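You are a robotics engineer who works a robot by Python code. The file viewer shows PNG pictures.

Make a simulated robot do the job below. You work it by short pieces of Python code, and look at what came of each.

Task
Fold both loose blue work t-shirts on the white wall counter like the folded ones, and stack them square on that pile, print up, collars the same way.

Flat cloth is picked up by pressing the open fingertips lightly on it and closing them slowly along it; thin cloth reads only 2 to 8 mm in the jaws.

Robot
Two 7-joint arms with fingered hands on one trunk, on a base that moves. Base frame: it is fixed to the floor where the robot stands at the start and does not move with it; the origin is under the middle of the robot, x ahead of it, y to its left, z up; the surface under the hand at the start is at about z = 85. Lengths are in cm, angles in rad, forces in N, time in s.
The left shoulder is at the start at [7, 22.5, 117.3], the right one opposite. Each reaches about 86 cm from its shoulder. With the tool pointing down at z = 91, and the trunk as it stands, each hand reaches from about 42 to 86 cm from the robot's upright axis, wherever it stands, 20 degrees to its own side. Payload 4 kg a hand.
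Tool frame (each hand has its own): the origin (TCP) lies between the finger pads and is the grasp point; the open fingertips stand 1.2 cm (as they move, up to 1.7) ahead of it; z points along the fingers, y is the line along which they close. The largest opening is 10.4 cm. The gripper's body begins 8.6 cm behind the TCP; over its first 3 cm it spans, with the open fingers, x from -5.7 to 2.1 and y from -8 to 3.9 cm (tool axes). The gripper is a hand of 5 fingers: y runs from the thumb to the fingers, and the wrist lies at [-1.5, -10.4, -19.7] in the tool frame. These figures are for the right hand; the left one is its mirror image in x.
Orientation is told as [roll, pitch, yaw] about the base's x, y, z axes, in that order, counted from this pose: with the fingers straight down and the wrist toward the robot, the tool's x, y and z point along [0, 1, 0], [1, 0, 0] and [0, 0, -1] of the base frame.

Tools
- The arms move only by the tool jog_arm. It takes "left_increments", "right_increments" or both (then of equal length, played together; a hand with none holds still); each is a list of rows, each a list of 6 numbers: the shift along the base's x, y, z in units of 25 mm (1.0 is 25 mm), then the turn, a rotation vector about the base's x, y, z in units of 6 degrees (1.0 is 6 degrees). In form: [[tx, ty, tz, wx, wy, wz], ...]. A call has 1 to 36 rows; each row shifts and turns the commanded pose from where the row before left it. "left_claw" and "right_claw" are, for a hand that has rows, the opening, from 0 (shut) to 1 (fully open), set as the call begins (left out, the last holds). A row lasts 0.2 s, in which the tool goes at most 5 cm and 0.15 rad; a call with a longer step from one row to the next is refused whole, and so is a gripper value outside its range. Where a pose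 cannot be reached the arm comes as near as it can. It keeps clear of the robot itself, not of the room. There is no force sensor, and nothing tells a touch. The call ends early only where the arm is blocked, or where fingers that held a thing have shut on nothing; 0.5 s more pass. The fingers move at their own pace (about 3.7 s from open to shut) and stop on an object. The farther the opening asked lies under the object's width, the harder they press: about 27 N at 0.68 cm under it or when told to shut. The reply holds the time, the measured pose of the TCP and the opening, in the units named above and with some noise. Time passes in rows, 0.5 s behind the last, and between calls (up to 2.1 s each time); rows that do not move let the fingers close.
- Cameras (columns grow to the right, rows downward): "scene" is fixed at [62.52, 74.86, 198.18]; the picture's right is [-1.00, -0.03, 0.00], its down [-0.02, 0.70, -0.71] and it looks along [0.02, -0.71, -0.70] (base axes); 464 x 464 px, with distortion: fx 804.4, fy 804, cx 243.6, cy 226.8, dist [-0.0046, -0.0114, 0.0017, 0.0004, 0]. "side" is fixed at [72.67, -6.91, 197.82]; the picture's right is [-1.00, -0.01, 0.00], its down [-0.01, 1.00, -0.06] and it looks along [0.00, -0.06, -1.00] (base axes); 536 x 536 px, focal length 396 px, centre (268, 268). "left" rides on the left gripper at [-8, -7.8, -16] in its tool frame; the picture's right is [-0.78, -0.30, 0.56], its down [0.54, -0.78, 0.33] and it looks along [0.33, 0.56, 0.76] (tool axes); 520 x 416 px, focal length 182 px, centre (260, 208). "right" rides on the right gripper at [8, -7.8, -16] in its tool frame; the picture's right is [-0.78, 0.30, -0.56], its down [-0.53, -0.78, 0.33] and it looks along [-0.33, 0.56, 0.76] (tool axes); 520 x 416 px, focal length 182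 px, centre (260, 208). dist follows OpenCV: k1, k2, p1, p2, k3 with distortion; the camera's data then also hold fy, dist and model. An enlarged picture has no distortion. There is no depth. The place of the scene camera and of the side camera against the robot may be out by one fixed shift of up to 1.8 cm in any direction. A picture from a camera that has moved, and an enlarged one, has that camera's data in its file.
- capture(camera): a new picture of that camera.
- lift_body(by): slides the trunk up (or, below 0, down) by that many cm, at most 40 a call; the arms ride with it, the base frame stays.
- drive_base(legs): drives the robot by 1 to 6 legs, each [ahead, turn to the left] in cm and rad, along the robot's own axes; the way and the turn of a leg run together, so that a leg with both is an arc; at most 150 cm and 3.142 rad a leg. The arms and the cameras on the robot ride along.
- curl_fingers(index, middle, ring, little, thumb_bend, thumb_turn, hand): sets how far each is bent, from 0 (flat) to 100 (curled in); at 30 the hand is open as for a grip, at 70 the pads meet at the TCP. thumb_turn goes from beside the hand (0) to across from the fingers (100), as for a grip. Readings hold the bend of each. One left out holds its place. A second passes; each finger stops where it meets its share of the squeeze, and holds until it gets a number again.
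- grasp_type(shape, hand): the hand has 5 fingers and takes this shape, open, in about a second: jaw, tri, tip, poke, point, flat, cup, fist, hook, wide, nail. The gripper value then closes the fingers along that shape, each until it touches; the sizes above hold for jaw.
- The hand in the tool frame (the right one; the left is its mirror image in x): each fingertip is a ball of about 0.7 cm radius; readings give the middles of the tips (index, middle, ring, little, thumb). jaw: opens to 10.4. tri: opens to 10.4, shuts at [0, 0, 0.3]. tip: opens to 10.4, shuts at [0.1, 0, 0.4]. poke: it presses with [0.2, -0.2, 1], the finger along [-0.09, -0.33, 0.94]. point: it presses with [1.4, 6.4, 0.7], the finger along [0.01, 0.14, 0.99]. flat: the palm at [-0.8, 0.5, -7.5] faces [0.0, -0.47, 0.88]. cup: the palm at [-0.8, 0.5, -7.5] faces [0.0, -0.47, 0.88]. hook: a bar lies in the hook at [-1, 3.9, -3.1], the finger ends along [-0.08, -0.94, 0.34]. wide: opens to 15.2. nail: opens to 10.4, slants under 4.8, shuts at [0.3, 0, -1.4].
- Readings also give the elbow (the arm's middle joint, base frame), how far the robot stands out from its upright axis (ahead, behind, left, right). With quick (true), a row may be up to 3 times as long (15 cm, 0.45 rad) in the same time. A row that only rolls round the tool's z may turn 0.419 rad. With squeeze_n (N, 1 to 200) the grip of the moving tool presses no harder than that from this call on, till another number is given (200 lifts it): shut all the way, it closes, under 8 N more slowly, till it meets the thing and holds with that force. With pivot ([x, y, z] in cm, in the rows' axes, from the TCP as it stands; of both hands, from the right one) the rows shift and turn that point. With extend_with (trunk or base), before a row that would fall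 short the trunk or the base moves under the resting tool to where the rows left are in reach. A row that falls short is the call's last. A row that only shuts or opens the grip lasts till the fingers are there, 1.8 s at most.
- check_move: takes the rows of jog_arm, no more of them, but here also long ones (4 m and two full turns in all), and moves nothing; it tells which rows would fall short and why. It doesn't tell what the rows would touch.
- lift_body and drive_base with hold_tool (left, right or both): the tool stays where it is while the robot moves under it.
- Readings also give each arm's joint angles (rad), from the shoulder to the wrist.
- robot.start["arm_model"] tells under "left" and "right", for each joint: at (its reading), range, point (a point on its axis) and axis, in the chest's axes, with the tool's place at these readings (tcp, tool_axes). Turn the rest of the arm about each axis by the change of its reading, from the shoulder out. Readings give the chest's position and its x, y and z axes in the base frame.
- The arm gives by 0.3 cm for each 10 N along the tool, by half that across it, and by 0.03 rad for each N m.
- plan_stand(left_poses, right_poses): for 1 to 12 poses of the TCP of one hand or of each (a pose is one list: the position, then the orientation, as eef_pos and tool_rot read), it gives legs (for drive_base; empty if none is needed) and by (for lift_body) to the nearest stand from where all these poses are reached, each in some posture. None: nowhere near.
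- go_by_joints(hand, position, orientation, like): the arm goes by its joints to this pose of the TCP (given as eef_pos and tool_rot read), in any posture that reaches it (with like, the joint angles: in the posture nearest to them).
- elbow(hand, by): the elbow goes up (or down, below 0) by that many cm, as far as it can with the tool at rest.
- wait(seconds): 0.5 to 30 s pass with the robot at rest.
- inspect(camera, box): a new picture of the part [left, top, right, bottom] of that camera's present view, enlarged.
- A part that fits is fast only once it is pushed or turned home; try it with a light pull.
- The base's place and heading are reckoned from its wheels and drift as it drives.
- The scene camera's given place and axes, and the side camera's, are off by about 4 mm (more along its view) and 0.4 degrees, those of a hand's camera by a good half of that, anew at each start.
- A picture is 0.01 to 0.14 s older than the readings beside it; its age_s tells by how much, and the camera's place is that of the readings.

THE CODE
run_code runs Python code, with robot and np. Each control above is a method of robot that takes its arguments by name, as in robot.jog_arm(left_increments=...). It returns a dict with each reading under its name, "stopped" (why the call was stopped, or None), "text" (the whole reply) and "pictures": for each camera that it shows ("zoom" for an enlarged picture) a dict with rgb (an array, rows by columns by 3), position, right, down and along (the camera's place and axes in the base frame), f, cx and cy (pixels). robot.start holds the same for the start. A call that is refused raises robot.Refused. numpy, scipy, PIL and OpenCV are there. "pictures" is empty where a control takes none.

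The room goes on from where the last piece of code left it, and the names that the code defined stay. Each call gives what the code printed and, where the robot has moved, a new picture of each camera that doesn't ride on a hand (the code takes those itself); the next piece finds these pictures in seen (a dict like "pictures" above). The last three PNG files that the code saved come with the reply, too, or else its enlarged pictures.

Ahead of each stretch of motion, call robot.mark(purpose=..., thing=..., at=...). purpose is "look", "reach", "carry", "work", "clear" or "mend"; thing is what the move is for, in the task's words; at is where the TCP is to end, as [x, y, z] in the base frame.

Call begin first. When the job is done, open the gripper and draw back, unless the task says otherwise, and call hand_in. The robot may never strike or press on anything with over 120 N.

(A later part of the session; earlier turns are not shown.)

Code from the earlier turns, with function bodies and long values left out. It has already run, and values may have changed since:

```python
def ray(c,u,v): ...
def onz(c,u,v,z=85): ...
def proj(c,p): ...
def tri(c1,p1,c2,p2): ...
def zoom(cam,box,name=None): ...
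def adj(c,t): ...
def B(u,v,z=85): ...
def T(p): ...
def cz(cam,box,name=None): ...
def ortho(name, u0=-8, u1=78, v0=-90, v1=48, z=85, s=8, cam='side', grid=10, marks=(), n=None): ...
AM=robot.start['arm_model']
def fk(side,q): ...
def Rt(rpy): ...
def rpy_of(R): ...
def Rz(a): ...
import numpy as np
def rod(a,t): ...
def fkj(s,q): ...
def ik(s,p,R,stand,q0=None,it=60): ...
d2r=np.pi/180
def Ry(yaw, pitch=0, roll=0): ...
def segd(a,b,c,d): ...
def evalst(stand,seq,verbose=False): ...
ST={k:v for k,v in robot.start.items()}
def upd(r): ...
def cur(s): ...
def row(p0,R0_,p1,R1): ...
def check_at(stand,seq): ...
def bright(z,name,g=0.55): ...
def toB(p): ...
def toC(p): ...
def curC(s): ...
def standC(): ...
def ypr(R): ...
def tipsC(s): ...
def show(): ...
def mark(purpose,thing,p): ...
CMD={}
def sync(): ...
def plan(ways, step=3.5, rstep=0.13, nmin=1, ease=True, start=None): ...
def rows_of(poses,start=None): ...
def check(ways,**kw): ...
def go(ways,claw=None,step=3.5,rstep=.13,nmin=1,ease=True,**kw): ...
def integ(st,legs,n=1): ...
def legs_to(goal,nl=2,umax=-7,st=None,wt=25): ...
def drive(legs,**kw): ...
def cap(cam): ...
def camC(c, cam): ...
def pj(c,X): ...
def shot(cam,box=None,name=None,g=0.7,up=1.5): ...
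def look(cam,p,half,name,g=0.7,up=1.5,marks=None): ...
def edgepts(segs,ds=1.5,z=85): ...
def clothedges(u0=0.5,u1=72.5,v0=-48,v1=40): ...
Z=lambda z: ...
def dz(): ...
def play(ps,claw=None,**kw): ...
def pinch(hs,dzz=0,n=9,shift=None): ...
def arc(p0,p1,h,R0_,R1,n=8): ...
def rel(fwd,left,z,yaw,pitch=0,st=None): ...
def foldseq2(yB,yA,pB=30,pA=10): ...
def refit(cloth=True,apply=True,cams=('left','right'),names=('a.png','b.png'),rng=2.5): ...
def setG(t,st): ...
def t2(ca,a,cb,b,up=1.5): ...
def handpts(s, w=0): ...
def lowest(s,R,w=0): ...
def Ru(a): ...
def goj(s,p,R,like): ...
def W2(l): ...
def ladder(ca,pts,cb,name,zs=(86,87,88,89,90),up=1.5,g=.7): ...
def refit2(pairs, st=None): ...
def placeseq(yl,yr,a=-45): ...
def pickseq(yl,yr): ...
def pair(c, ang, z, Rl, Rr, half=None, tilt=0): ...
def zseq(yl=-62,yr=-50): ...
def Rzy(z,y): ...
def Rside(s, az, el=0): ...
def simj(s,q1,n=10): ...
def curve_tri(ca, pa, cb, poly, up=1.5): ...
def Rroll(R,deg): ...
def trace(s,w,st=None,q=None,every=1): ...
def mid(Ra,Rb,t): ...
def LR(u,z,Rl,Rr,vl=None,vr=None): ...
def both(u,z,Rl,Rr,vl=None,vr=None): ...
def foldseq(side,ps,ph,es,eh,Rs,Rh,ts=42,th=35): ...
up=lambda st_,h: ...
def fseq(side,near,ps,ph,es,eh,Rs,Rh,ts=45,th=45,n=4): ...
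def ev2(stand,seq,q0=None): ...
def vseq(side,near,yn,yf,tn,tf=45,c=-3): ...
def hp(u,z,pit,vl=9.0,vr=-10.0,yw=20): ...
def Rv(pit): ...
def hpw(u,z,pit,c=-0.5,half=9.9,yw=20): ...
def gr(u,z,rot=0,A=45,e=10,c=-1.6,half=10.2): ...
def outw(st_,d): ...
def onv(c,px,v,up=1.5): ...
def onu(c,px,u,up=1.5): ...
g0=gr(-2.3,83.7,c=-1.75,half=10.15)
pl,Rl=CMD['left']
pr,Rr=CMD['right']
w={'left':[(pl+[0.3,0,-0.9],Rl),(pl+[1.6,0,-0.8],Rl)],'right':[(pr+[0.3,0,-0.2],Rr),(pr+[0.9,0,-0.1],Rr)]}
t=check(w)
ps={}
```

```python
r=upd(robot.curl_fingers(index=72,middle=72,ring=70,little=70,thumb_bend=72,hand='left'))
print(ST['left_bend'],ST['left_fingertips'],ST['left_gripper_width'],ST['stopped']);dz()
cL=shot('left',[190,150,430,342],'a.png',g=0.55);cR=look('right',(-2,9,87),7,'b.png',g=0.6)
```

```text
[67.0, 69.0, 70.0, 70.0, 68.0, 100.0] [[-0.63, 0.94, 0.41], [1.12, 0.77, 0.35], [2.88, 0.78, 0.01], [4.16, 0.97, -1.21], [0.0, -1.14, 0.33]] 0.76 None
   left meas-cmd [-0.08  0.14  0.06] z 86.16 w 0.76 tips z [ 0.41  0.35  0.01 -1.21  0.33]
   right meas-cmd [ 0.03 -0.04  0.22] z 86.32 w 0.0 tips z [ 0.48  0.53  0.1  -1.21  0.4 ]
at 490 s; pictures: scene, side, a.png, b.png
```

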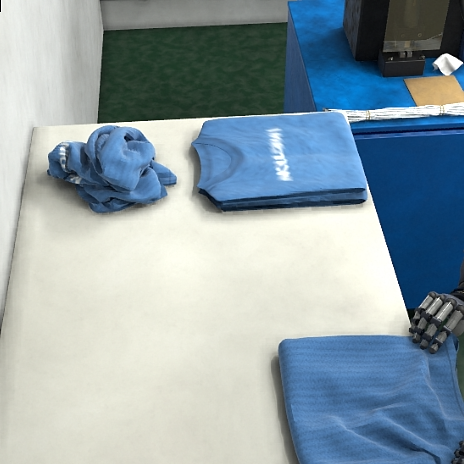

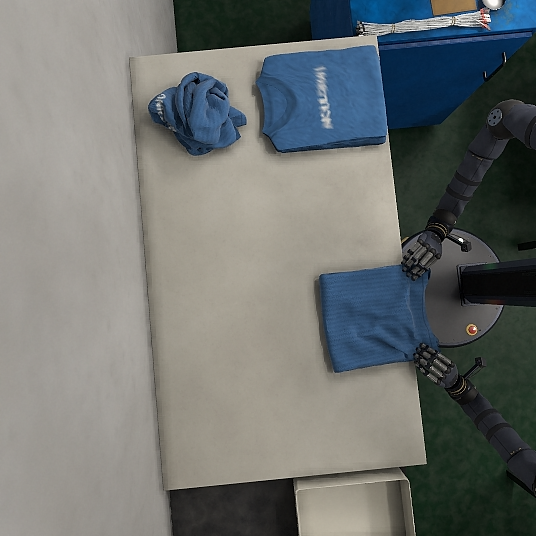

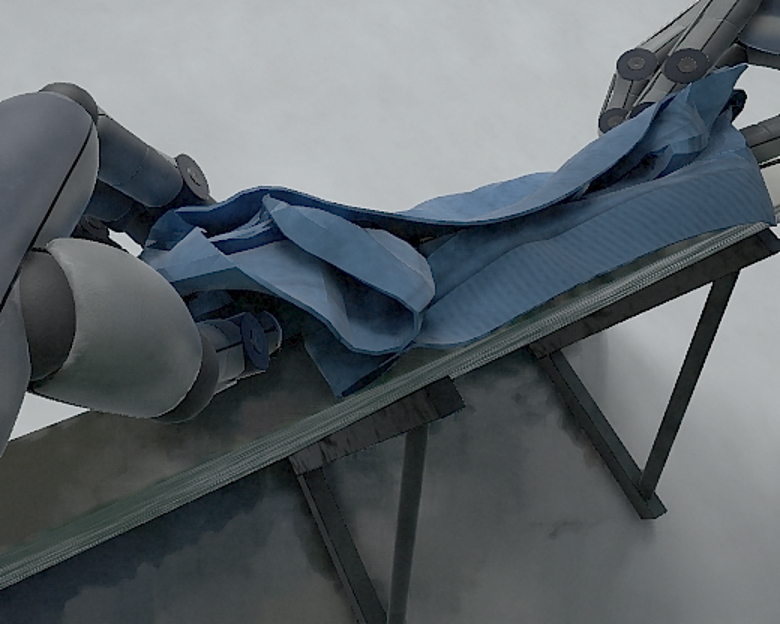

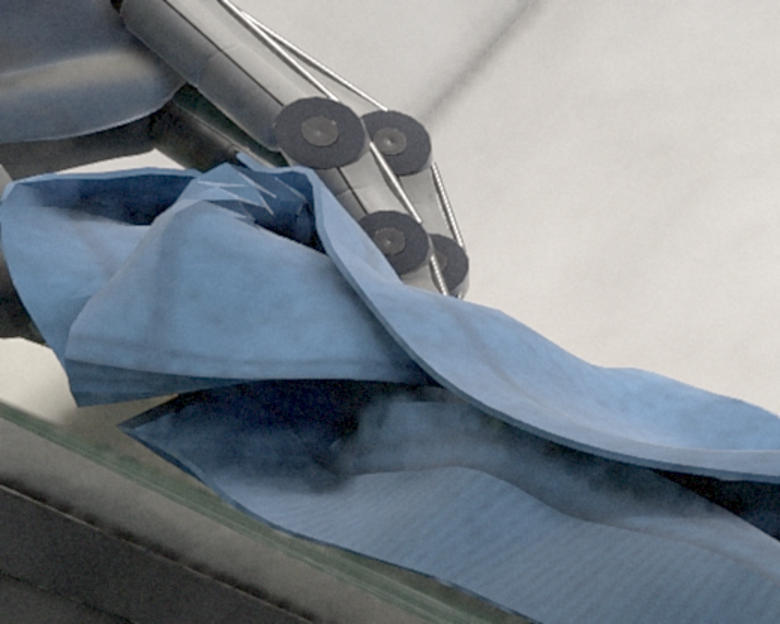

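```python
ortho('a.png',-6,46,-90,-40,z=87.5,s=14,grid=2)
cp=-65.0
lay=[gr(4,119,-80,c=cp),gr(2.5,114,-85,c=cp),gr(16.5,103,-100,c=cp),gr(28,91,-120,c=cp)]
hang0=[gr(4,98,-30),gr(10,119,-80)]
print(check({s:[h[s] for h in hang0] for s in('left','right')}))
for s4 in [(-40,-50,-10,126),(-36,-45,-20,126),(-32,-40,-28,126),(-38,-52,-5,126),(-38,-48,-15,120)]:
    s4=(s4[0],s4[1],s4[2]*d2r,s4[3])
    e=evalst(s4,lay);print(np.round(s4,2),np.round(e,1),legs_to(s4,2),legs_to(s4,3))
```

```text
every row is in reach
[-40.   -50.    -0.17 126.  ] [4.9 0.  0.  0. ] [[38.82, -3.108], [28.52, 2.937]] [[-5.07, -1.476], [44.91, -0.165], [3.49, 1.47]]
[-36.   -45.    -0.35 126.  ] [3.7 0.  0.  0. ] [[12.58, -2.718], [38.92, 2.373]] [[-7.99, -1.287], [37.32, -0.327], [8.79, 1.269]]
[-32.   -40.    -0.49 126.  ] [4.5 0.  0.  0. ] [[2.73, -2.279], [37.68, 1.795]] [[-9.13, -1.084], [29.72, -0.43], [12.79, 1.03]]
[-38.   -52.    -0.09 126.  ] [ 2.3 20.  35.4 63.7] [[37.35, -3.054], [32.54, 2.971]] [[-2.2, -1.501], [46.39, -0.078], [1.86, 1.496]]
[-38.   -48.    -0.26 120.  ] [4.3 0.  0.  0. ] [[23.69, -2.93], [36.06, 2.672]] [[-6.44, -1.393], [41.53, -0.246], [6.25, 1.381]]
at 493 s; pictures: scene, side, a.png
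```

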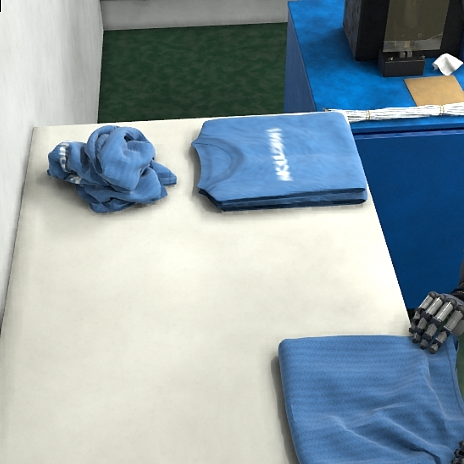

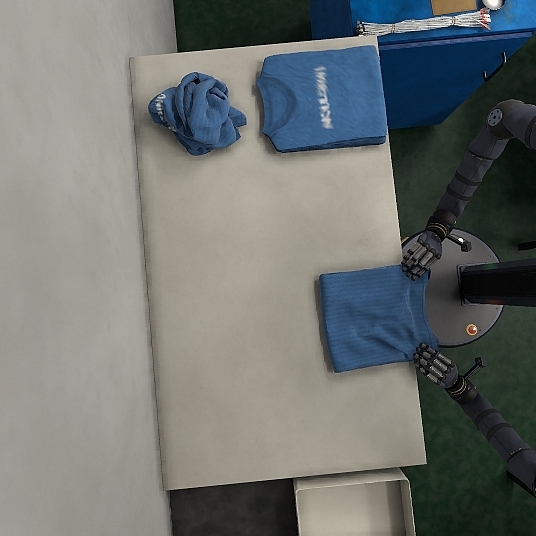

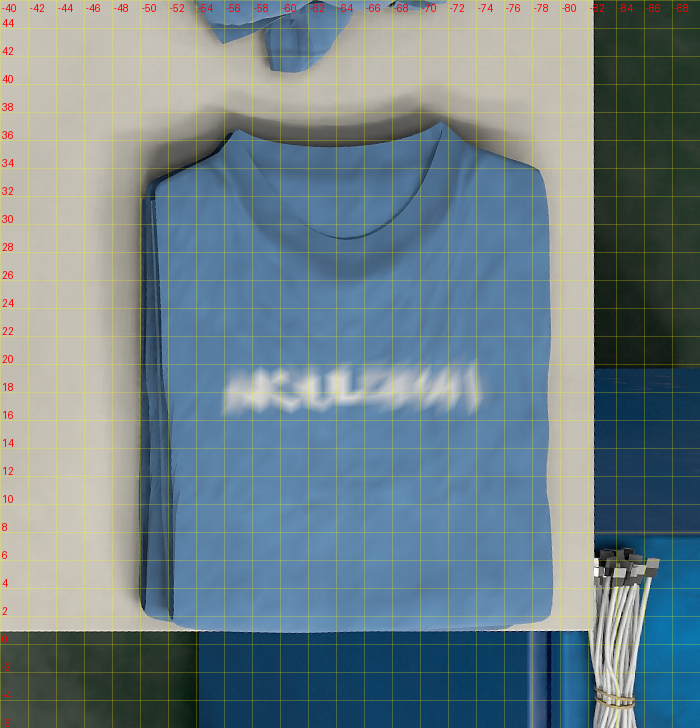

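```python
import inspect as _i, time
show()
```

```text
t 489.8 stopped None stand [-38.93  -5.75  -0.22 125.91]
  left [-2.38  8.54 86.16] [-44.46  80.21  -0.29] w 0.76 q [0.445, 0.867, -1.752, 1.485, -2.19, -1.464, 2.862]
  right [ -2.27 -11.94  86.32] [43.38 79.98  1.78] w 0.0 q [0.25, 0.723, -1.445, 1.52, -2.332, -1.222, 2.829]
at 493 s; pictures: none, as the robot has not moved
```

```python
ortho('a.png',-20,76,-95,45,z=86,s=7)
c=shot('scene',[0,0,464,464],'b.png')
```

```text
at 496 s; pictures: a.png, b.png
```

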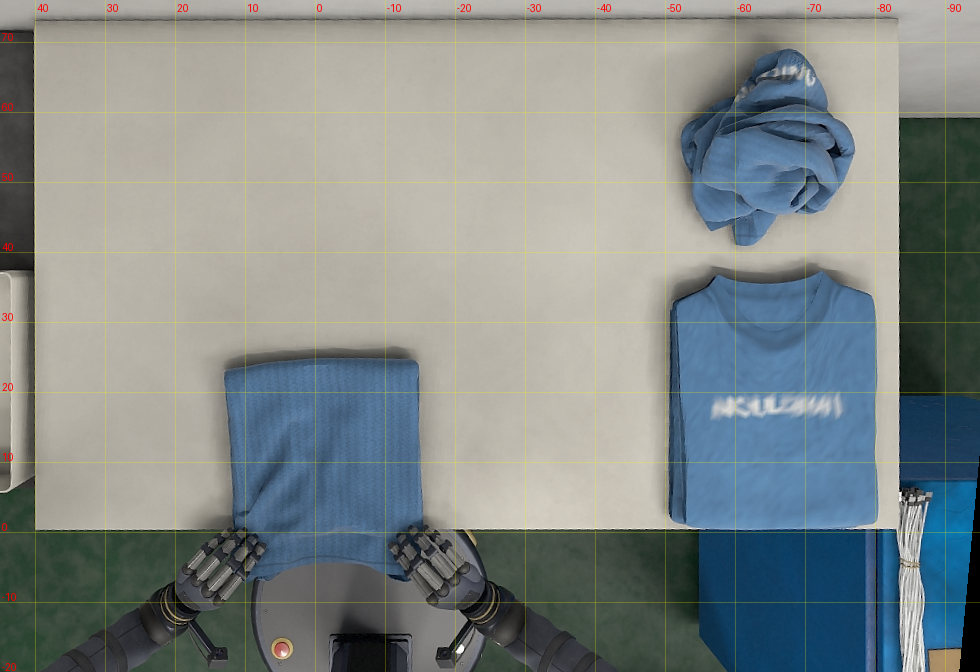

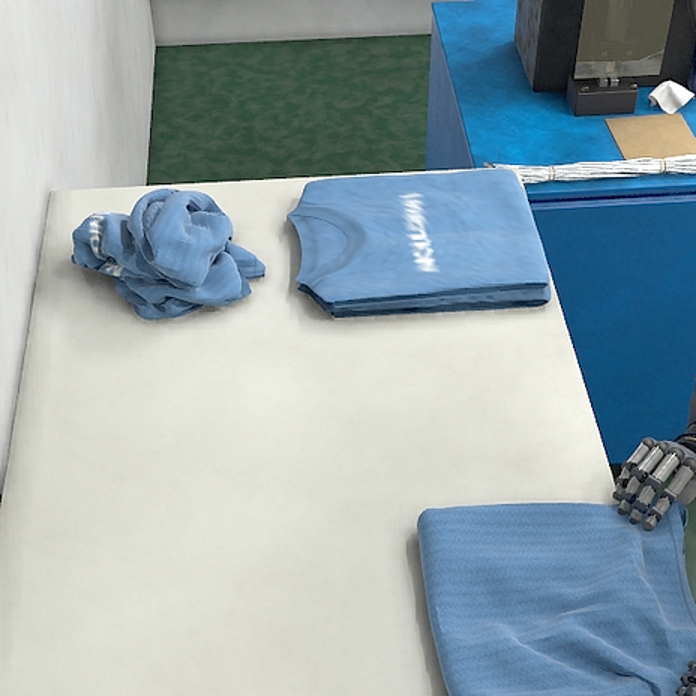

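```python
c0=-1.75;hf=10.15
hang0=[gr(4,98,-30,c=c0,half=hf),gr(10,119,-80,c=c0,half=hf)]
qh={s:np.array(ST[s+'_joint angles']) for s in('left','right')}
st0=standC()
for s in qh:
    for p,R in plan({s:[h[s] for h in hang0]})[s]:
        e,qh[s],pts,tcp=ik(s,p,R,st0,qh[s])
    print(s,e,qh[s])
cp=-65.3
def layseq(rend=-120,cp=cp,ue=28,ze=91):
    return [gr(4,119,-80,c=cp,half=hf),gr(2.5,114,-85,c=cp,half=hf),gr(9,110,-90,c=cp,half=hf),gr(16.5,103,-100,c=cp,half=hf),gr(23,96.5,(-100+rend)/2,c=cp,half=hf),gr(ue,ze,rend,c=cp,half=hf)]
def ev3(stand,seq,q0):
    q=dict(q0);worst=0;md=99;mv=0;ms=0;mr=99;mlim=9
    for st in seq:
        out={}
        for s in st:
            e,q[s],pts,tcp=ik(s,*st[s],stand,q[s],it=50);worst=max(worst,e);out[s]=[pts[1],pts[3],pts[5],tcp]
            w=Rz(stand[2])@pts[3]+[stand[0],stand[1],stand[3]];mv=min(mv,w[1]);ms=max(ms,np.linalg.norm(pts[5]-pts[1]));mr=min(mr,np.linalg.norm(pts[5][:2]))
            rg=np.array(AM[s]['range']);mlim=min(mlim,(q[s]-rg[:,0]).min(),(rg[:,1]-q[s]).min())
            if worst>.5:return None
        a,b=out['left'],out['right'];md=min(md,min(segd(a[i],a[i+1],b[j],b[j+1]) for i in range(3) for j in range(3)))
    return [round(float(x),2) for x in (md,mv,ms,mr,mlim)]
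print(np.array(AM['left']['range']),np.array(AM['right']['range']))
t0=time.time()
for rend in(-120,-135):
  res=[]
  for bu in(-32,-26,-20,-14):
    for bv in(-52,-46):
      for bh in(0,-12,-24):
        for cz_ in(112,119,126,133):
            r=ev3((bu,bv,bh*d2r,cz_),layseq(rend),qh)
            if r:res.append(((bu,bv,bh,cz_),r))
  print(rend,len(res),time.time()-t0)
  for r in res[:60]:print(r)
```

```text
left 0.004675820647586832 [ 2.38  1.17 -2.32  2.15  1.81 -0.43  0.99]
right 0.0014429314945449872 [ 1.68  1.02 -1.5   2.17  1.32 -0.74  1.45]
[[-1.15  2.97]
 [-0.4   2.57]
 [-2.57  2.57]
 [ 0.03  2.51]
 [-2.86  2.86]
 [-2.01  2.01]
 [-3.    3.  ]] [[-1.15  2.97]
 [-0.4   2.57]
 [-2.57  2.57]
 [ 0.03  2.51]
 [-2.86  2.86]
 [-2.01  2.01]
 [-3.    3.  ]]
-120 4 0.9016585350036621
((-32, -52, 0, 112), [20.28, -107.55, 56.94, 29.46, 0.1])
((-32, -46, 0, 112), [20.29, -101.57, 59.0, 27.36, 0.19])
((-32, -46, -12, 112), [20.28, -102.44, 63.1, 27.37, 0.06])
((-26, -46, 0, 112), [20.28, -101.49, 53.52, 21.6, 0.07])
-135 3 1.8004863262176514
((-32, -52, 0, 112), [20.28, -107.55, 60.8, 29.46, 0.1])
((-32, -46, 0, 112), [20.29, -101.57, 62.73, 27.36, 0.19])
((-26, -46, 0, 112), [20.28, -101.49, 57.24, 21.6, 0.07])
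at 496 s; pictures: none, as the robot has not moved
```

```python
w={s:[h[s] for h in hang0] for s in('left','right')}
print(check(w))
for s in('left','right'):trace(s,w)
full=hang0+layseq(-125)
```

```text
every row is in reach
[-1.4  8.4 87.5] 0.0 [ 0.47  0.92 -1.75  1.58 -2.15 -1.38  2.87] elb [-22.3  41.7 106.6] wr [-15.8  24.5  81.5]
[ 0.3  8.4 90.4] 0.0 [ 0.54  1.02 -1.74  1.76 -2.05 -1.21  2.9 ] elb [-22.3  43.7 109.4] wr [-14.7  24.5  86.3]
[ 1.8  8.4 93.2] 0.0 [ 0.6   1.11 -1.72  1.92 -1.94 -1.05  2.93] elb [-22.7  45.4 112.2] wr [-13.6  24.5  91.1]
[ 3.2  8.4 96.2] 0.0 [ 0.67  1.19 -1.69  2.05 -1.79 -0.87  2.94] elb [-23.2  46.6 114.8] wr [-12.3  24.5  96. ]
[ 4.4  8.4 99.1] 0.0 [ 0.75  1.27 -1.64  2.17 -1.6  -0.69  2.92] elb [-23.8  47.6 117.3] wr [-11.   24.5 100.9]
[  5.5   8.4 102.1] 0.0 [ 0.84  1.33 -1.58  2.26 -1.33 -0.52  2.84] elb [-24.4  48.2 119.3] wr [ -9.6  24.5 105.8]
[  6.6   8.4 105.1] 0.0 [ 0.99  1.37 -1.56  2.31 -0.89 -0.36  2.62] elb [-24.5  48.6 121.2] wr [ -7.9  24.5 110.7]
[  7.5   8.4 108.1] 0.0 [ 1.31  1.38 -1.7   2.34 -0.24 -0.29  2.21] elb [-23.9  48.7 123.5] wr [ -6.2  24.5 115.5]
[  8.4   8.4 111.2] 0.0 [ 1.76  1.35 -2.    2.32  0.44 -0.27  1.79] elb [-22.8  48.5 126.8] wr [ -4.3  24.5 120.2]
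[  9.1   8.4 114.3] 0.0 [ 2.15  1.28 -2.26  2.27  1.04 -0.29  1.44] elb [-21.9  47.8 130.9] wr [ -2.3  24.4 124.9]
[  9.7   8.4 117.4] 0.0 [ 2.36  1.19 -2.36  2.2   1.61 -0.35  1.1 ] elb [-21.2  46.8 134.6] wr [ -0.3  24.4 129.4]
[ 10.    8.4 119. ] 0.0 [ 2.38  1.17 -2.32  2.15  1.81 -0.43  0.99] elb [-20.9  46.4 135.4] wr [  0.8  24.5 131.6]
[ -1.4 -11.9  87.5] 0.0 [ 0.25  0.76 -1.43  1.61 -2.28 -1.14  2.82] elb [-25.5 -49.7 101.6] wr [-15.8 -28.   81.6]
[  0.3 -11.9  90.4] 0.0 [ 0.28  0.84 -1.39  1.79 -2.14 -0.96  2.81] elb [-25.4 -51.6 103.4] wr [-14.7 -28.   86.3]
[  1.8 -11.9  93.2] 0.0 [ 0.29  0.91 -1.33  1.94 -1.96 -0.79  2.76] elb [-25.4 -53.1 105.1] wr [-13.5 -28.   91.1]
[  3.2 -11.9  96.2] 0.0 [ 0.31  0.96 -1.24  2.08 -1.7  -0.63  2.65] elb [-25.3 -54.2 106.5] wr [-12.3 -28.   95.9]
[  4.4 -11.9  99.1] 0.0 [ 0.34  0.99 -1.15  2.2  -1.3  -0.5   2.41] elb [-24.9 -54.9 107.7] wr [-11.  -28.  100.9]
[  5.5 -11.9 102.1] 0.0 [ 0.51  1.04 -1.19  2.29 -0.81 -0.5   2.15] elb [-22.6 -55.8 110.2] wr [ -9.6 -28.  105.8]
[  6.6 -11.9 105.1] 0.0 [ 0.75  1.08 -1.28  2.35 -0.37 -0.54  1.98] elb [-19.9 -56.5 113.7] wr [ -7.9 -28.  110.7]
[  7.5 -11.9 108.1] 0.0 [ 1.01  1.09 -1.37  2.37  0.03 -0.58  1.87] elb [-17.7 -56.8 117.3] wr [ -6.2 -28.  115.5]
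[  8.4 -11.9 111.2] 0.0 [ 1.25  1.09 -1.44  2.35  0.42 -0.61  1.76] elb [-16.  -56.7 120.8] wr [ -4.2 -28.  120.3]
[  9.1 -11.9 114.3] 0.0 [ 1.46  1.07 -1.49  2.3   0.8  -0.64  1.64] elb [-14.7 -56.4 124.2] wr [ -2.2 -28.  124.9]
[  9.7 -11.9 117.4] 0.0 [ 1.62  1.04 -1.51  2.22  1.16 -0.69  1.51] elb [-13.8 -55.8 127. ] wr [ -0.2 -28.  129.4]
[ 10.  -11.9 119. ] 0.0 [ 1.68  1.02 -1.5   2.17  1.32 -0.74  1.45] elb [-13.3 -55.4 128.1] wr [  0.8 -28.  131.5]
at 498 s; pictures: scene, side
```

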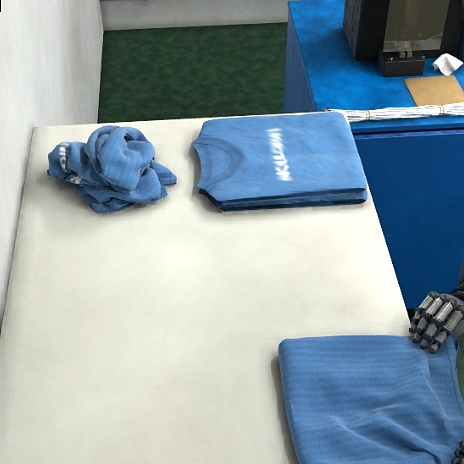

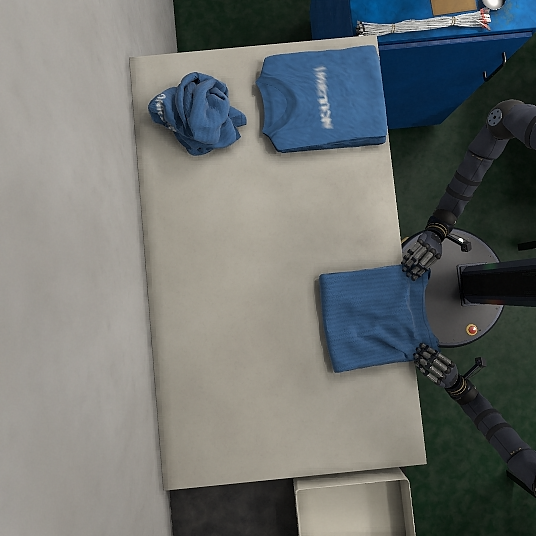

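```python
mark('carry','folded t-shirt 1 to the pile',(10,-1.75,119))
go(w,step=2.6,rstep=.09)
show()
look('scene',(8,-1.75,104),28,'a.png')
cl=shot('left',[0,0,520,416],'b.png')
cr=shot('right',[0,0,520,416],'c.png')
```

```text
t 501.6 stopped None stand [-38.93  -5.75  -0.22 125.93]
  left [  9.98   8.56 119.09] [ -6.81   3.09 -43.77] w 0.8 q [2.213, 1.21, -2.112, 2.143, 1.73, -0.517, 1.035]
  right [ 10.11 -11.94 119.17] [ 6.88  2.81 44.18] w 0.0 q [1.691, 1.018, -1.508, 2.164, 1.325, -0.735, 1.445]
at 502 s; pictures: scene, side, a.png, b.png, c.png
```

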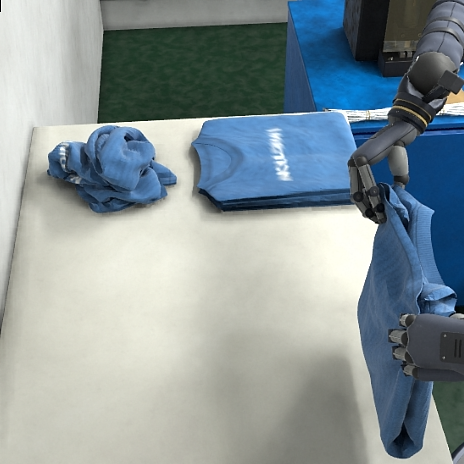

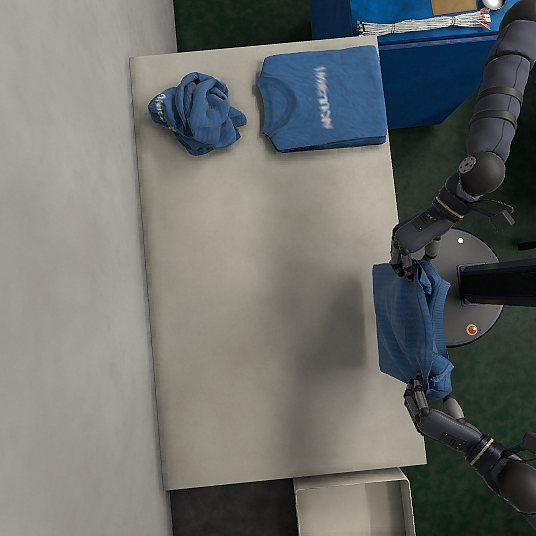

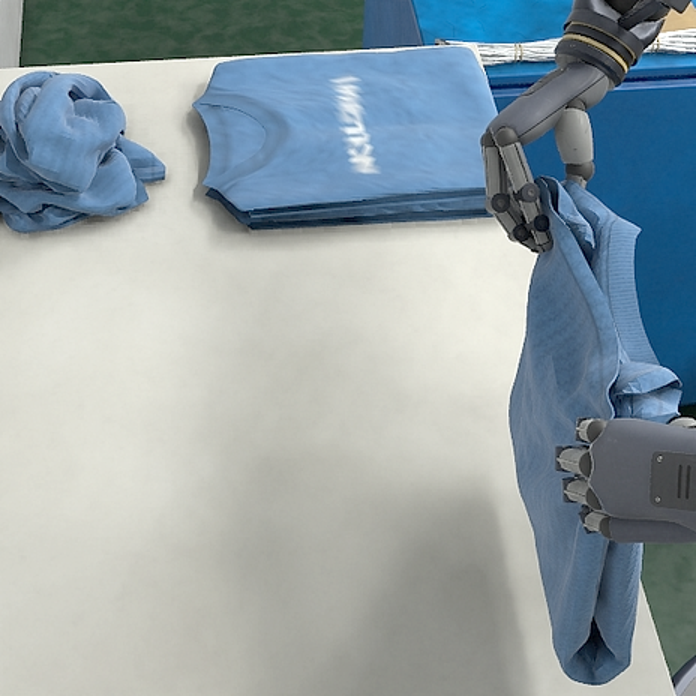

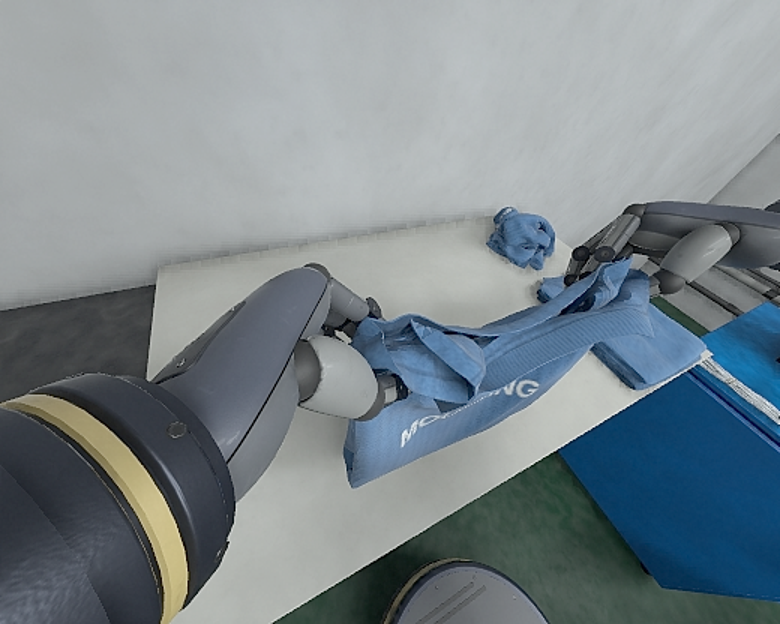

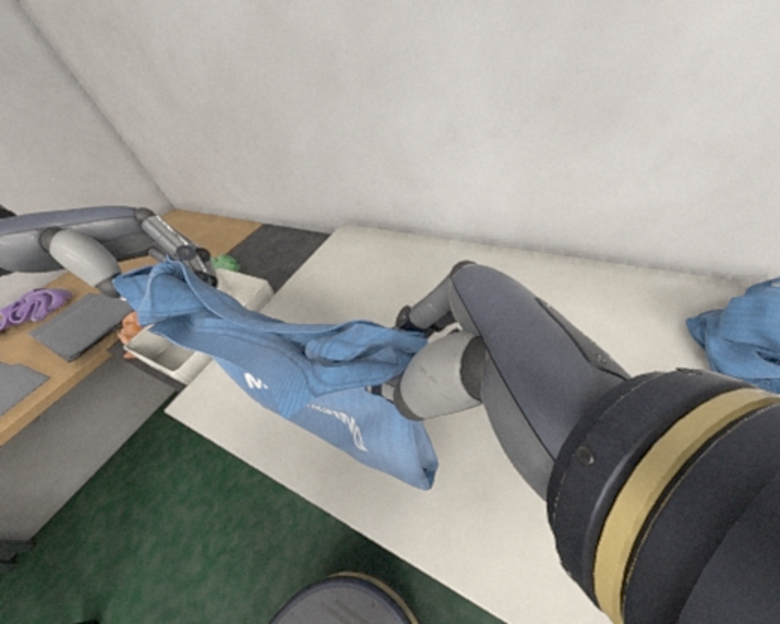

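```python
cs=shot('scene',[300,0,464,164],'a.png')
cS=camC(cap('scene'),'scene')
for px in[(345,30),(358,62),(379,77),(425,77),(445,55),(330,113),(464,104)]:
    print(px,onz(cS,*px,82))
qh={s:np.array(ST[s+'_joint angles']) for s in('left','right')}
res=[]
for bu in(-36,-32,-28,-24):
    for bv in(-48,-44,-40,-36):
      for bh in(0,-8,-16,-24):
        for cz_ in(106,110,114,118):
            r=ev3((bu,bv,bh*d2r,cz_),layseq(-125),qh)
            if r and r[4]>.1:res.append(((bu,bv,bh,cz_),r))
for r in res:print(r)
print(ST['text'])
```

```text
(345, 30) [  -7.36 -125.03   82.  ]
(358, 62) [  -7.92 -108.72   82.  ]
(379, 77) [ -12.   -101.33   82.  ]
(425, 77) [ -23.82 -100.33   82.  ]
(445, 55) [ -31.74 -110.13   82.  ]
(330, 113) [  3.14 -86.98  82.  ]
(464, 104) [-30.51 -87.89  82.  ]
((-36, -48, 0, 106), [20.29, -103.43, 63.0, 31.73, 0.38])
((-36, -48, 0, 110), [20.29, -103.56, 63.09, 31.73, 0.3])
((-36, -48, 0, 114), [20.29, -103.56, 63.42, 31.73, 0.23])
((-36, -48, 0, 118), [20.29, -103.54, 64.02, 31.73, 0.17])
((-32, -48, 0, 106), [20.29, -103.56, 59.25, 27.92, 0.29])
((-32, -48, 0, 110), [20.29, -103.56, 59.36, 27.92, 0.2])
((-32, -48, 0, 114), [20.29, -103.57, 59.73, 27.92, 0.12])
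((-32, -48, -8, 106), [20.28, -104.17, 61.95, 27.91, 0.2])
((-32, -48, -8, 110), [20.29, -104.26, 62.11, 27.92, 0.11])
((-32, -44, 0, 106), [20.27, -99.53, 60.77, 26.9, 0.34])
((-32, -44, 0, 110), [20.28, -99.57, 60.87, 26.91, 0.27])
((-32, -44, 0, 114), [20.29, -99.55, 61.22, 26.9, 0.2])
((-32, -44, 0, 118), [20.29, -99.49, 61.89, 26.9, 0.14])
((-32, -44, -8, 106), [20.29, -100.24, 63.39, 26.9, 0.27])
((-32, -44, -8, 110), [20.29, -100.23, 63.49, 26.9, 0.18])
((-32, -40, 0, 106), [20.3, -95.53, 62.54, 26.46, 0.33])
((-32, -40, 0, 110), [20.29, -95.57, 62.64, 26.47, 0.36])
((-32, -40, 0, 114), [20.29, -95.51, 62.99, 26.46, 0.29])
((-32, -40, 0, 118), [20.29, -95.43, 63.6, 26.46, 0.24])
((-28, -48, 0, 106), [20.28, -103.56, 55.54, 24.16, 0.2])
((-28, -48, 0, 110), [20.28, -103.52, 55.66, 24.16, 0.11])
((-28, -48, -8, 106), [20.29, -104.2, 58.24, 24.16, 0.13])
((-28, -44, 0, 106), [20.29, -99.56, 57.17, 22.98, 0.28])
((-28, -44, 0, 110), [20.29, -99.42, 57.28, 22.99, 0.19])
((-28, -44, 0, 114), [20.29, -99.4, 57.67, 22.98, 0.11])
((-28, -44, -8, 106), [20.28, -100.23, 59.74, 22.98, 0.2])
((-28, -44, -8, 110), [20.29, -100.29, 59.85, 22.98, 0.11])
((-28, -44, -16, 106), [20.3, -100.39, 62.64, 22.98, 0.14])
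((-28, -40, 0, 106), [20.3, -95.53, 59.03, 22.47, 0.3])
((-28, -40, 0, 110), [20.29, -95.41, 59.13, 22.47, 0.28])
((-28, -40, 0, 114), [20.29, -95.47, 59.51, 22.47, 0.21])
((-28, -40, 0, 118), [20.29, -95.49, 60.14, 22.46, 0.15])
((-28, -40, -8, 106), [20.29, -96.26, 61.46, 22.47, 0.26])
((-28, -40, -8, 110), [20.29, -96.27, 61.55, 22.47, 0.2])
((-28, -40, -8, 114), [20.29, -96.19, 61.96, 22.47, 0.12])
((-28, -36, 0, 106), [20.28, -91.51, 61.08, 22.66, 0.32])
((-28, -36, 0, 110), [20.29, -91.43, 61.18, 22.66, 0.38])
((-28, -36, 0, 114), [20.29, -91.49, 61.53, 22.65, 0.32])
((-28, -36, 0, 118), [20.29, -91.5, 62.19, 22.65, 0.26])
((-28, -36, -8, 106), [20.29, -92.27, 63.4, 22.66, 0.25])
((-28, -36, -8, 110), [20.29, -92.25, 63.49, 22.66, 0.3])
((-28, -36, -8, 114), [20.29, -92.16, 63.85, 22.65, 0.23])
((-24, -48, 0, 106), [20.28, -103.54, 51.82, 20.5, 0.14])
((-24, -44, 0, 106), [20.28, -99.54, 53.56, 19.1, 0.21])
((-24, -44, 0, 110), [20.28, -99.57, 53.73, 19.1, 0.12])
((-24, -44, -8, 106), [20.3, -100.21, 56.12, 19.09, 0.15])
((-24, -40, 0, 106), [20.29, -95.56, 55.58, 18.47, 0.24])
((-24, -40, 0, 110), [20.29, -95.57, 55.7, 18.47, 0.22])
((-24, -40, 0, 114), [20.28, -95.54, 56.11, 18.47, 0.14])
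((-24, -40, -8, 106), [20.3, -96.14, 57.96, 18.47, 0.2])
((-24, -40, -8, 110), [20.3, -96.21, 58.08, 18.47, 0.15])
((-24, -40, -16, 106), [20.29, -96.48, 60.69, 18.47, 0.16])
((-24, -36, 0, 106), [20.3, -91.57, 57.77, 18.7, 0.26])
((-24, -36, 0, 110), [20.1, -91.56, 57.88, 18.7, 0.32])
((-24, -36, 0, 114), [19.31, -91.53, 58.27, 18.7, 0.24])
((-24, -36, 0, 118), [18.97, -91.51, 58.92, 18.7, 0.14])
((-24, -36, -8, 106), [20.3, -92.14, 60.01, 18.7, 0.23])
((-24, -36, -8, 110), [20.3, -92.24, 60.12, 18.7, 0.26])
((-24, -36, -8, 114), [20.29, -92.28, 60.48, 18.7, 0.18])
((-24, -36, -16, 106), [20.3, -92.49, 62.64, 18.7, 0.2])
((-24, -36, -16, 110), [20.3, -92.45, 62.75, 18.7, 0.19])
((-24, -36, -16, 114), [20.29, -92.35, 63.09, 18.7, 0.11])
time: 501.6
left_eef_pos: [40.46, 10.65, 119.09]
left_tool_rot: [-0.764, -0.054, 0.051]
left_gripper_width: 0.8
left_shape: fingers
left_bend: [69.0, 70.0, 70.0, 70.0, 70.0, 100.0]
left_fingertips: [[-0.59, 0.74, 0.39], [1.08, 0.72, 0.3], [2.88, 0.78, 0.01], [4.16, 0.97, -1.21], [0.18, -1.33, 0.38]]
left_joint angles: [2.213, 1.21, -2.112, 2.143, 1.73, -0.517, 1.035]
left_elbow: [3.6, 43.3, 133.1]
right_eef_pos: [44.05, -9.54, 119.17]
right_tool_rot: [0.771, -0.049, 0.29]
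right_gripper_width: 0.0
right_shape: jaw
right_bend: [68.0, 70.0, 73.0, 72.0, 67.0, 100.0]
right_fingertips: [[0.7, 0.52, 0.53], [-1.01, 0.6, 0.53], [-2.7, -0.35, -0.17], [-4.27, 0.21, -1.21], [0.02, -1.38, 0.44]]
right_joint angles: [1.691, 1.018, -1.508, 2.164, 1.325, -0.735, 1.445]
right_elbow: [28.2, -56.3, 128.3]
left joints allow a turn about the tool's z of: [0.175, -2.793]
right joints allow a turn about the tool's z of: [2.618, -0.349]
trunk travel left (down, up): [-75.4, 18.6]
robot x, y, heading: [-5.33, -11.73, 0.166]
stands out: [54.0, 27.0, 60.0, 56.0]
chest position: [-5.57, -11.79, 125.93]
chest axes: [[0.9861, 0.1664, -0.0003], [-0.1664, 0.9861, 0.0001], [0.0003, -0.0001, 1.0]]
at 503 s; pictures: a.png
```

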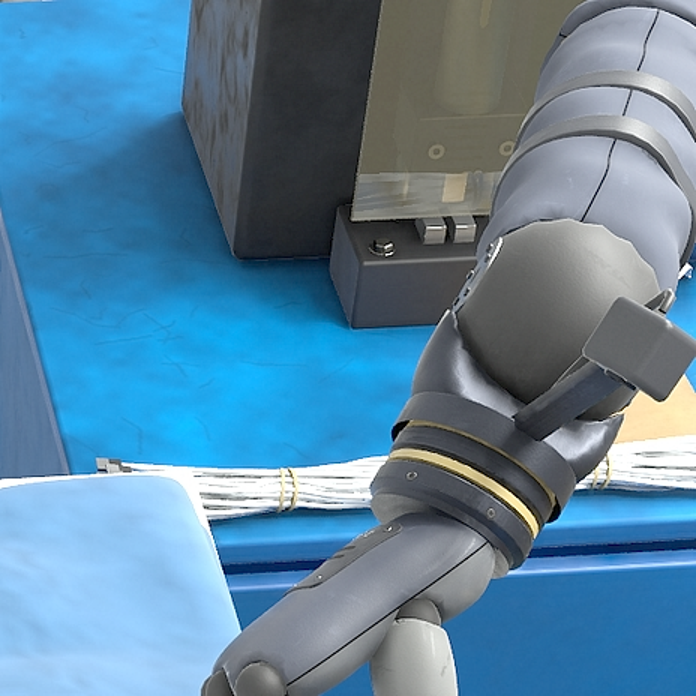

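```python
def ride(st_new,cz_keep=True):
    st=standC();out={}
    for s in('left','right'):
        p,R=CMD[s];d=Rz(st_new[2]-st[2])
        out[s]=(d@(np.array(p)-[st[0],st[1],0])+[st_new[0],st_new[1],0],d@R)
    return out
for sd in[(-28,-37,0,112),(-30,-38,0,113),(-28,-37,-6,111),(-31,-39,-3,112),(-26,-36,-10,110)]:
    S=(sd[0],sd[1],sd[2]*d2r,sd[3])
    seq=[ride(S)]+layseq(-125)
    print(sd,check_at(S,seq),ev3(S,seq,qh))
    print(legs_to(S[:3],3))
# lower end of the hanging packet
ca=look('scene',(10,-1,95),22,'a.png');cb=look('side',(10,-1,95),22,'b.png')
```

```text
(-28, -37, 0, 112) every row is in reach [20.28, -92.46, 60.8, 22.55, 0.22]
[[-0.65, -1.208], [34.26, 0.004], [-0.85, 1.208]]
(-30, -38, 0, 113) every row is in reach [20.29, -93.36, 62.11, 24.48, 0.28]
[[-1.35, -1.251], [35.64, 0.004], [-1.56, 1.251]]
(-28, -37, -6, 111) every row is in reach [20.29, -93.05, 62.46, 22.55, 0.18]
[[-2.6, -1.172], [33.13, -0.099], [2.42, 1.17]]
(-31, -39, -3, 112) every row is in reach [20.29, -94.88, 63.24, 25.45, 0.26]
[[-2.63, -1.263], [36.14, -0.05], [-0.06, 1.264]]
(-26, -36, -10, 110) every row is in reach [20.3, -92.28, 62.45, 20.68, 0.12]
[[-2.85, -1.101], [30.8, -0.157], [5.07, 1.088]]
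at 503 s; pictures: scene, side, a.png, b.png
```

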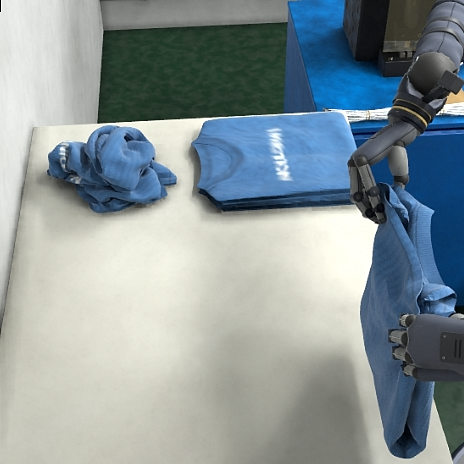

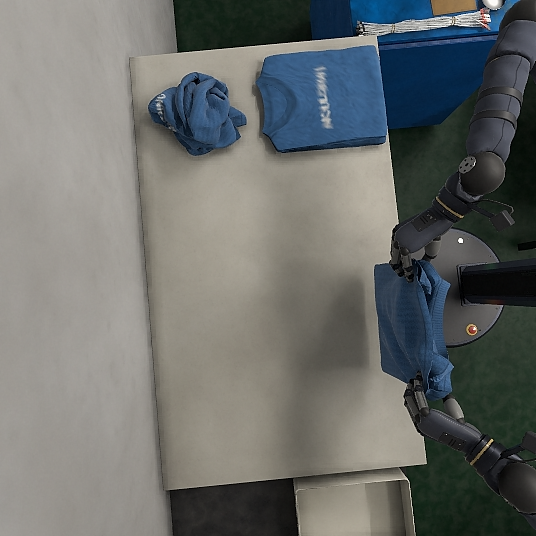

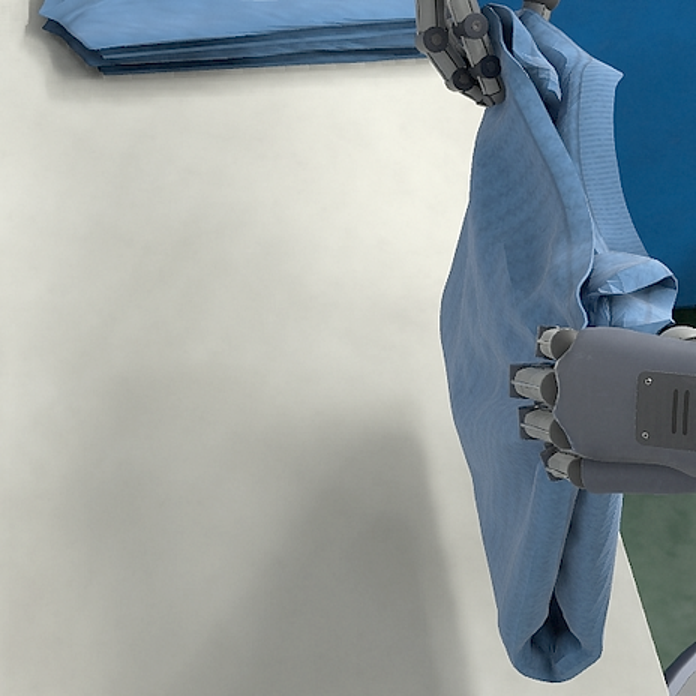

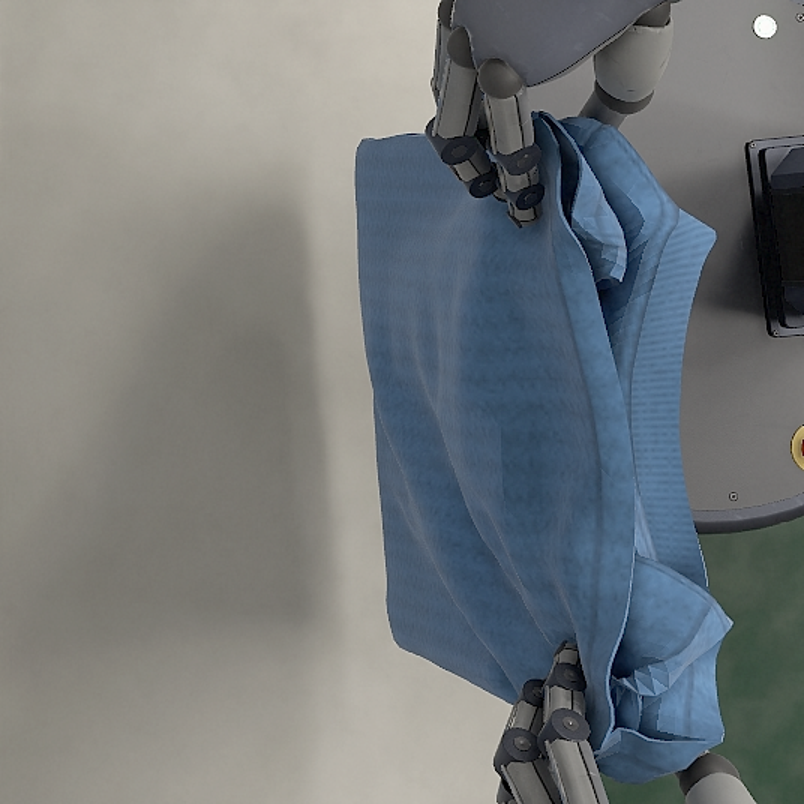

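```python
print(t2(ca,np.array([555,680])/1.5,cb,np.array([400,642])/1.5))
S=(-27,-35,-3*d2r,112)
seq=[ride(S)]+layseq(-125)
print(check_at(S,seq),ev3(S,seq,qh))
L=legs_to(S[:3],3);print(L)
mark('carry','folded t-shirt 1 to the pile',(21,-33,119))
drive(L)
show()
if not ST['stopped']:
    upd(robot.lift_body(by=112-standC()[3],hold_tool='both'));sync();show()
```

```text
(array([18.4, -0.9, 98.9]), np.float64(0.11))
every row is in reach [20.28, -90.78, 61.83, 21.83, 0.2]
[[-1.54, -1.143], [32.07, -0.048], [0.9, 1.143]]
t 510.6 stopped None stand [-26.31 -35.94  -1.25 125.94]
  left [ 23.22 -22.88 119.04] [ -7.96   2.98 -43.89] w 0.8 q [2.208, 1.21, -2.108, 2.143, 1.73, -0.518, 1.035]
  right [ 22.89 -43.35 119.11] [ 5.56  2.81 44.23] w 0.0 q [1.686, 1.016, -1.504, 2.166, 1.318, -0.737, 1.45]
t 513.3 stopped None stand [-26.31 -35.94  -1.25 111.95]
  left [ 23.21 -22.88 119.1 ] [ -8.02   2.98 -43.77] w 0.8 q [2.398, 1.119, -1.92, 1.957, 2.047, -0.819, 0.969]
  right [ 22.85 -43.32 119.19] [ 5.56  2.81 44.23] w 0.0 q [1.934, 0.922, -1.353, 1.977, 1.681, -0.983, 1.332]
at 513 s; pictures: scene, side
```

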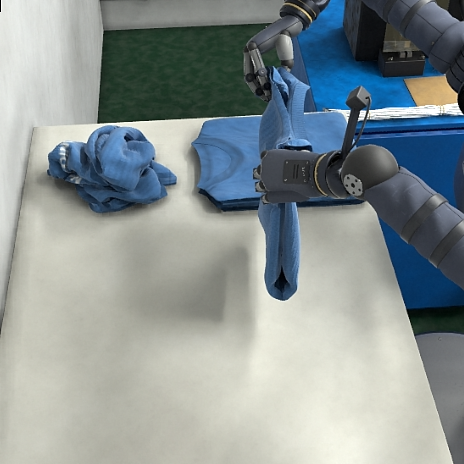

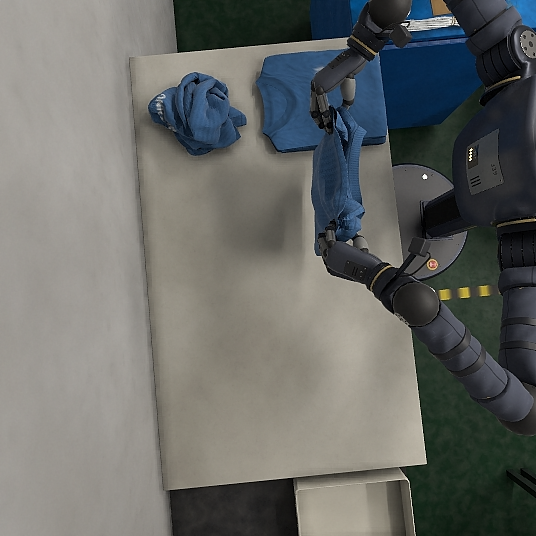

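```python
print(t2(ca,(555,680),cb,(400,642)))
cl=shot('left',[0,0,520,416],'a.png');cr=shot('right',[0,0,520,416],'b.png')
```

```text
(array([10.1, 12.2, 93. ]), np.float64(2.12))
at 514 s; pictures: a.png, b.png
```

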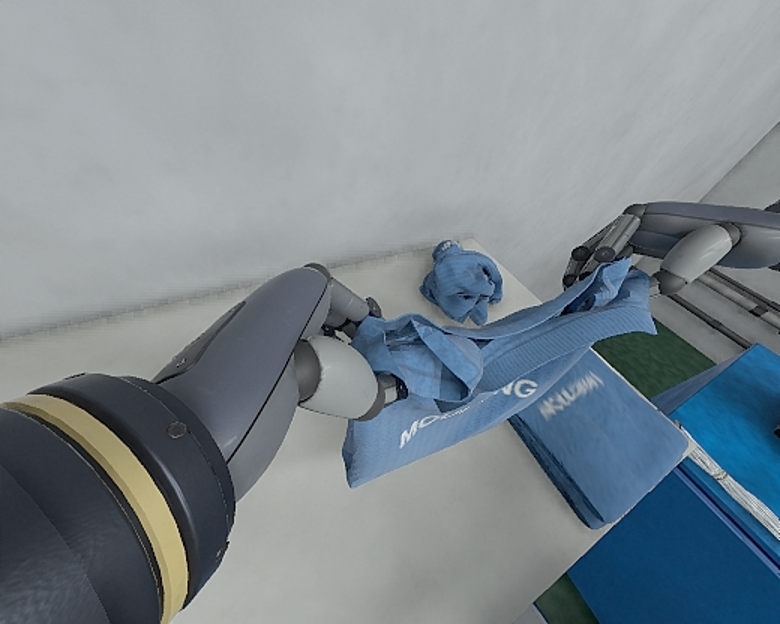

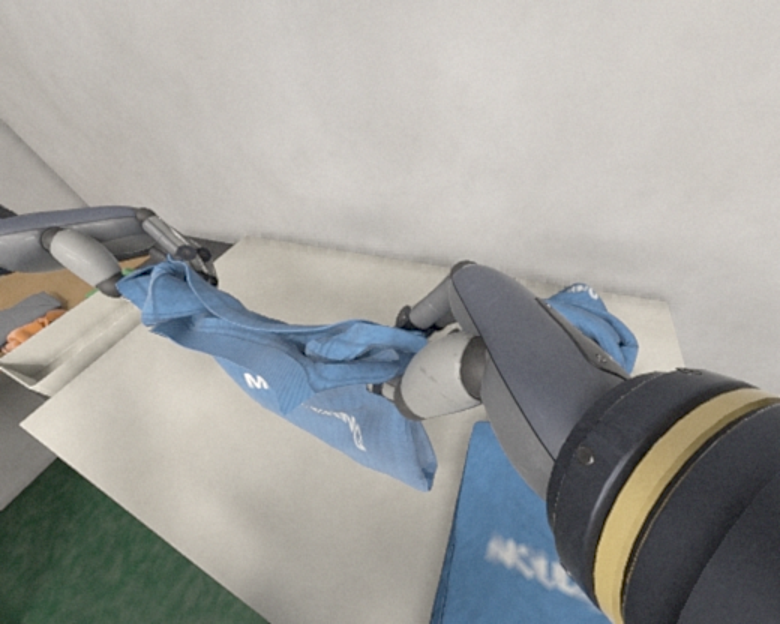

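```python
f=lambda c,p,z:np.round(onz(c,p[0]/1.5,p[1]/1.5,z),1)
print(f(cr,(21,424),85),f(cr,(241,236),85),f(cr,(668,302),85),f(cr,(478,421),87.3))
print(f(cl,(470,238),85),f(cl,(592,528),86),f(cl,(688,442),87.3),f(cl,(534,603),85),f(cl,(620,520),85))
print('lower corners',t2(cl,(353,487),cr,(241,392)))
c1=look('scene',(22,-33,100),22,'a.png',marks=list(tipsC('left'))+list(tipsC('right')))
c2=look('side',(20,-45,100),30,'b.png',marks=list(tipsC('left'))+list(tipsC('right')))
```

```text
[-1.4 40.  85. ] [70.6 42.6 85. ] [ 73.3 -83.2  85. ] [ 33.1 -51.1  87.3]
[ 73.5 -82.1  85. ] [  1.3 -51.3  86. ] [  1.8 -80.   87.3] [ -0.7 -37.1  85. ] [ -0.4 -57.3  85. ]
lower corners (array([ 19.9, -18.8, 101.4]), np.float64(0.28))
at 514 s; pictures: a.png, b.png
```

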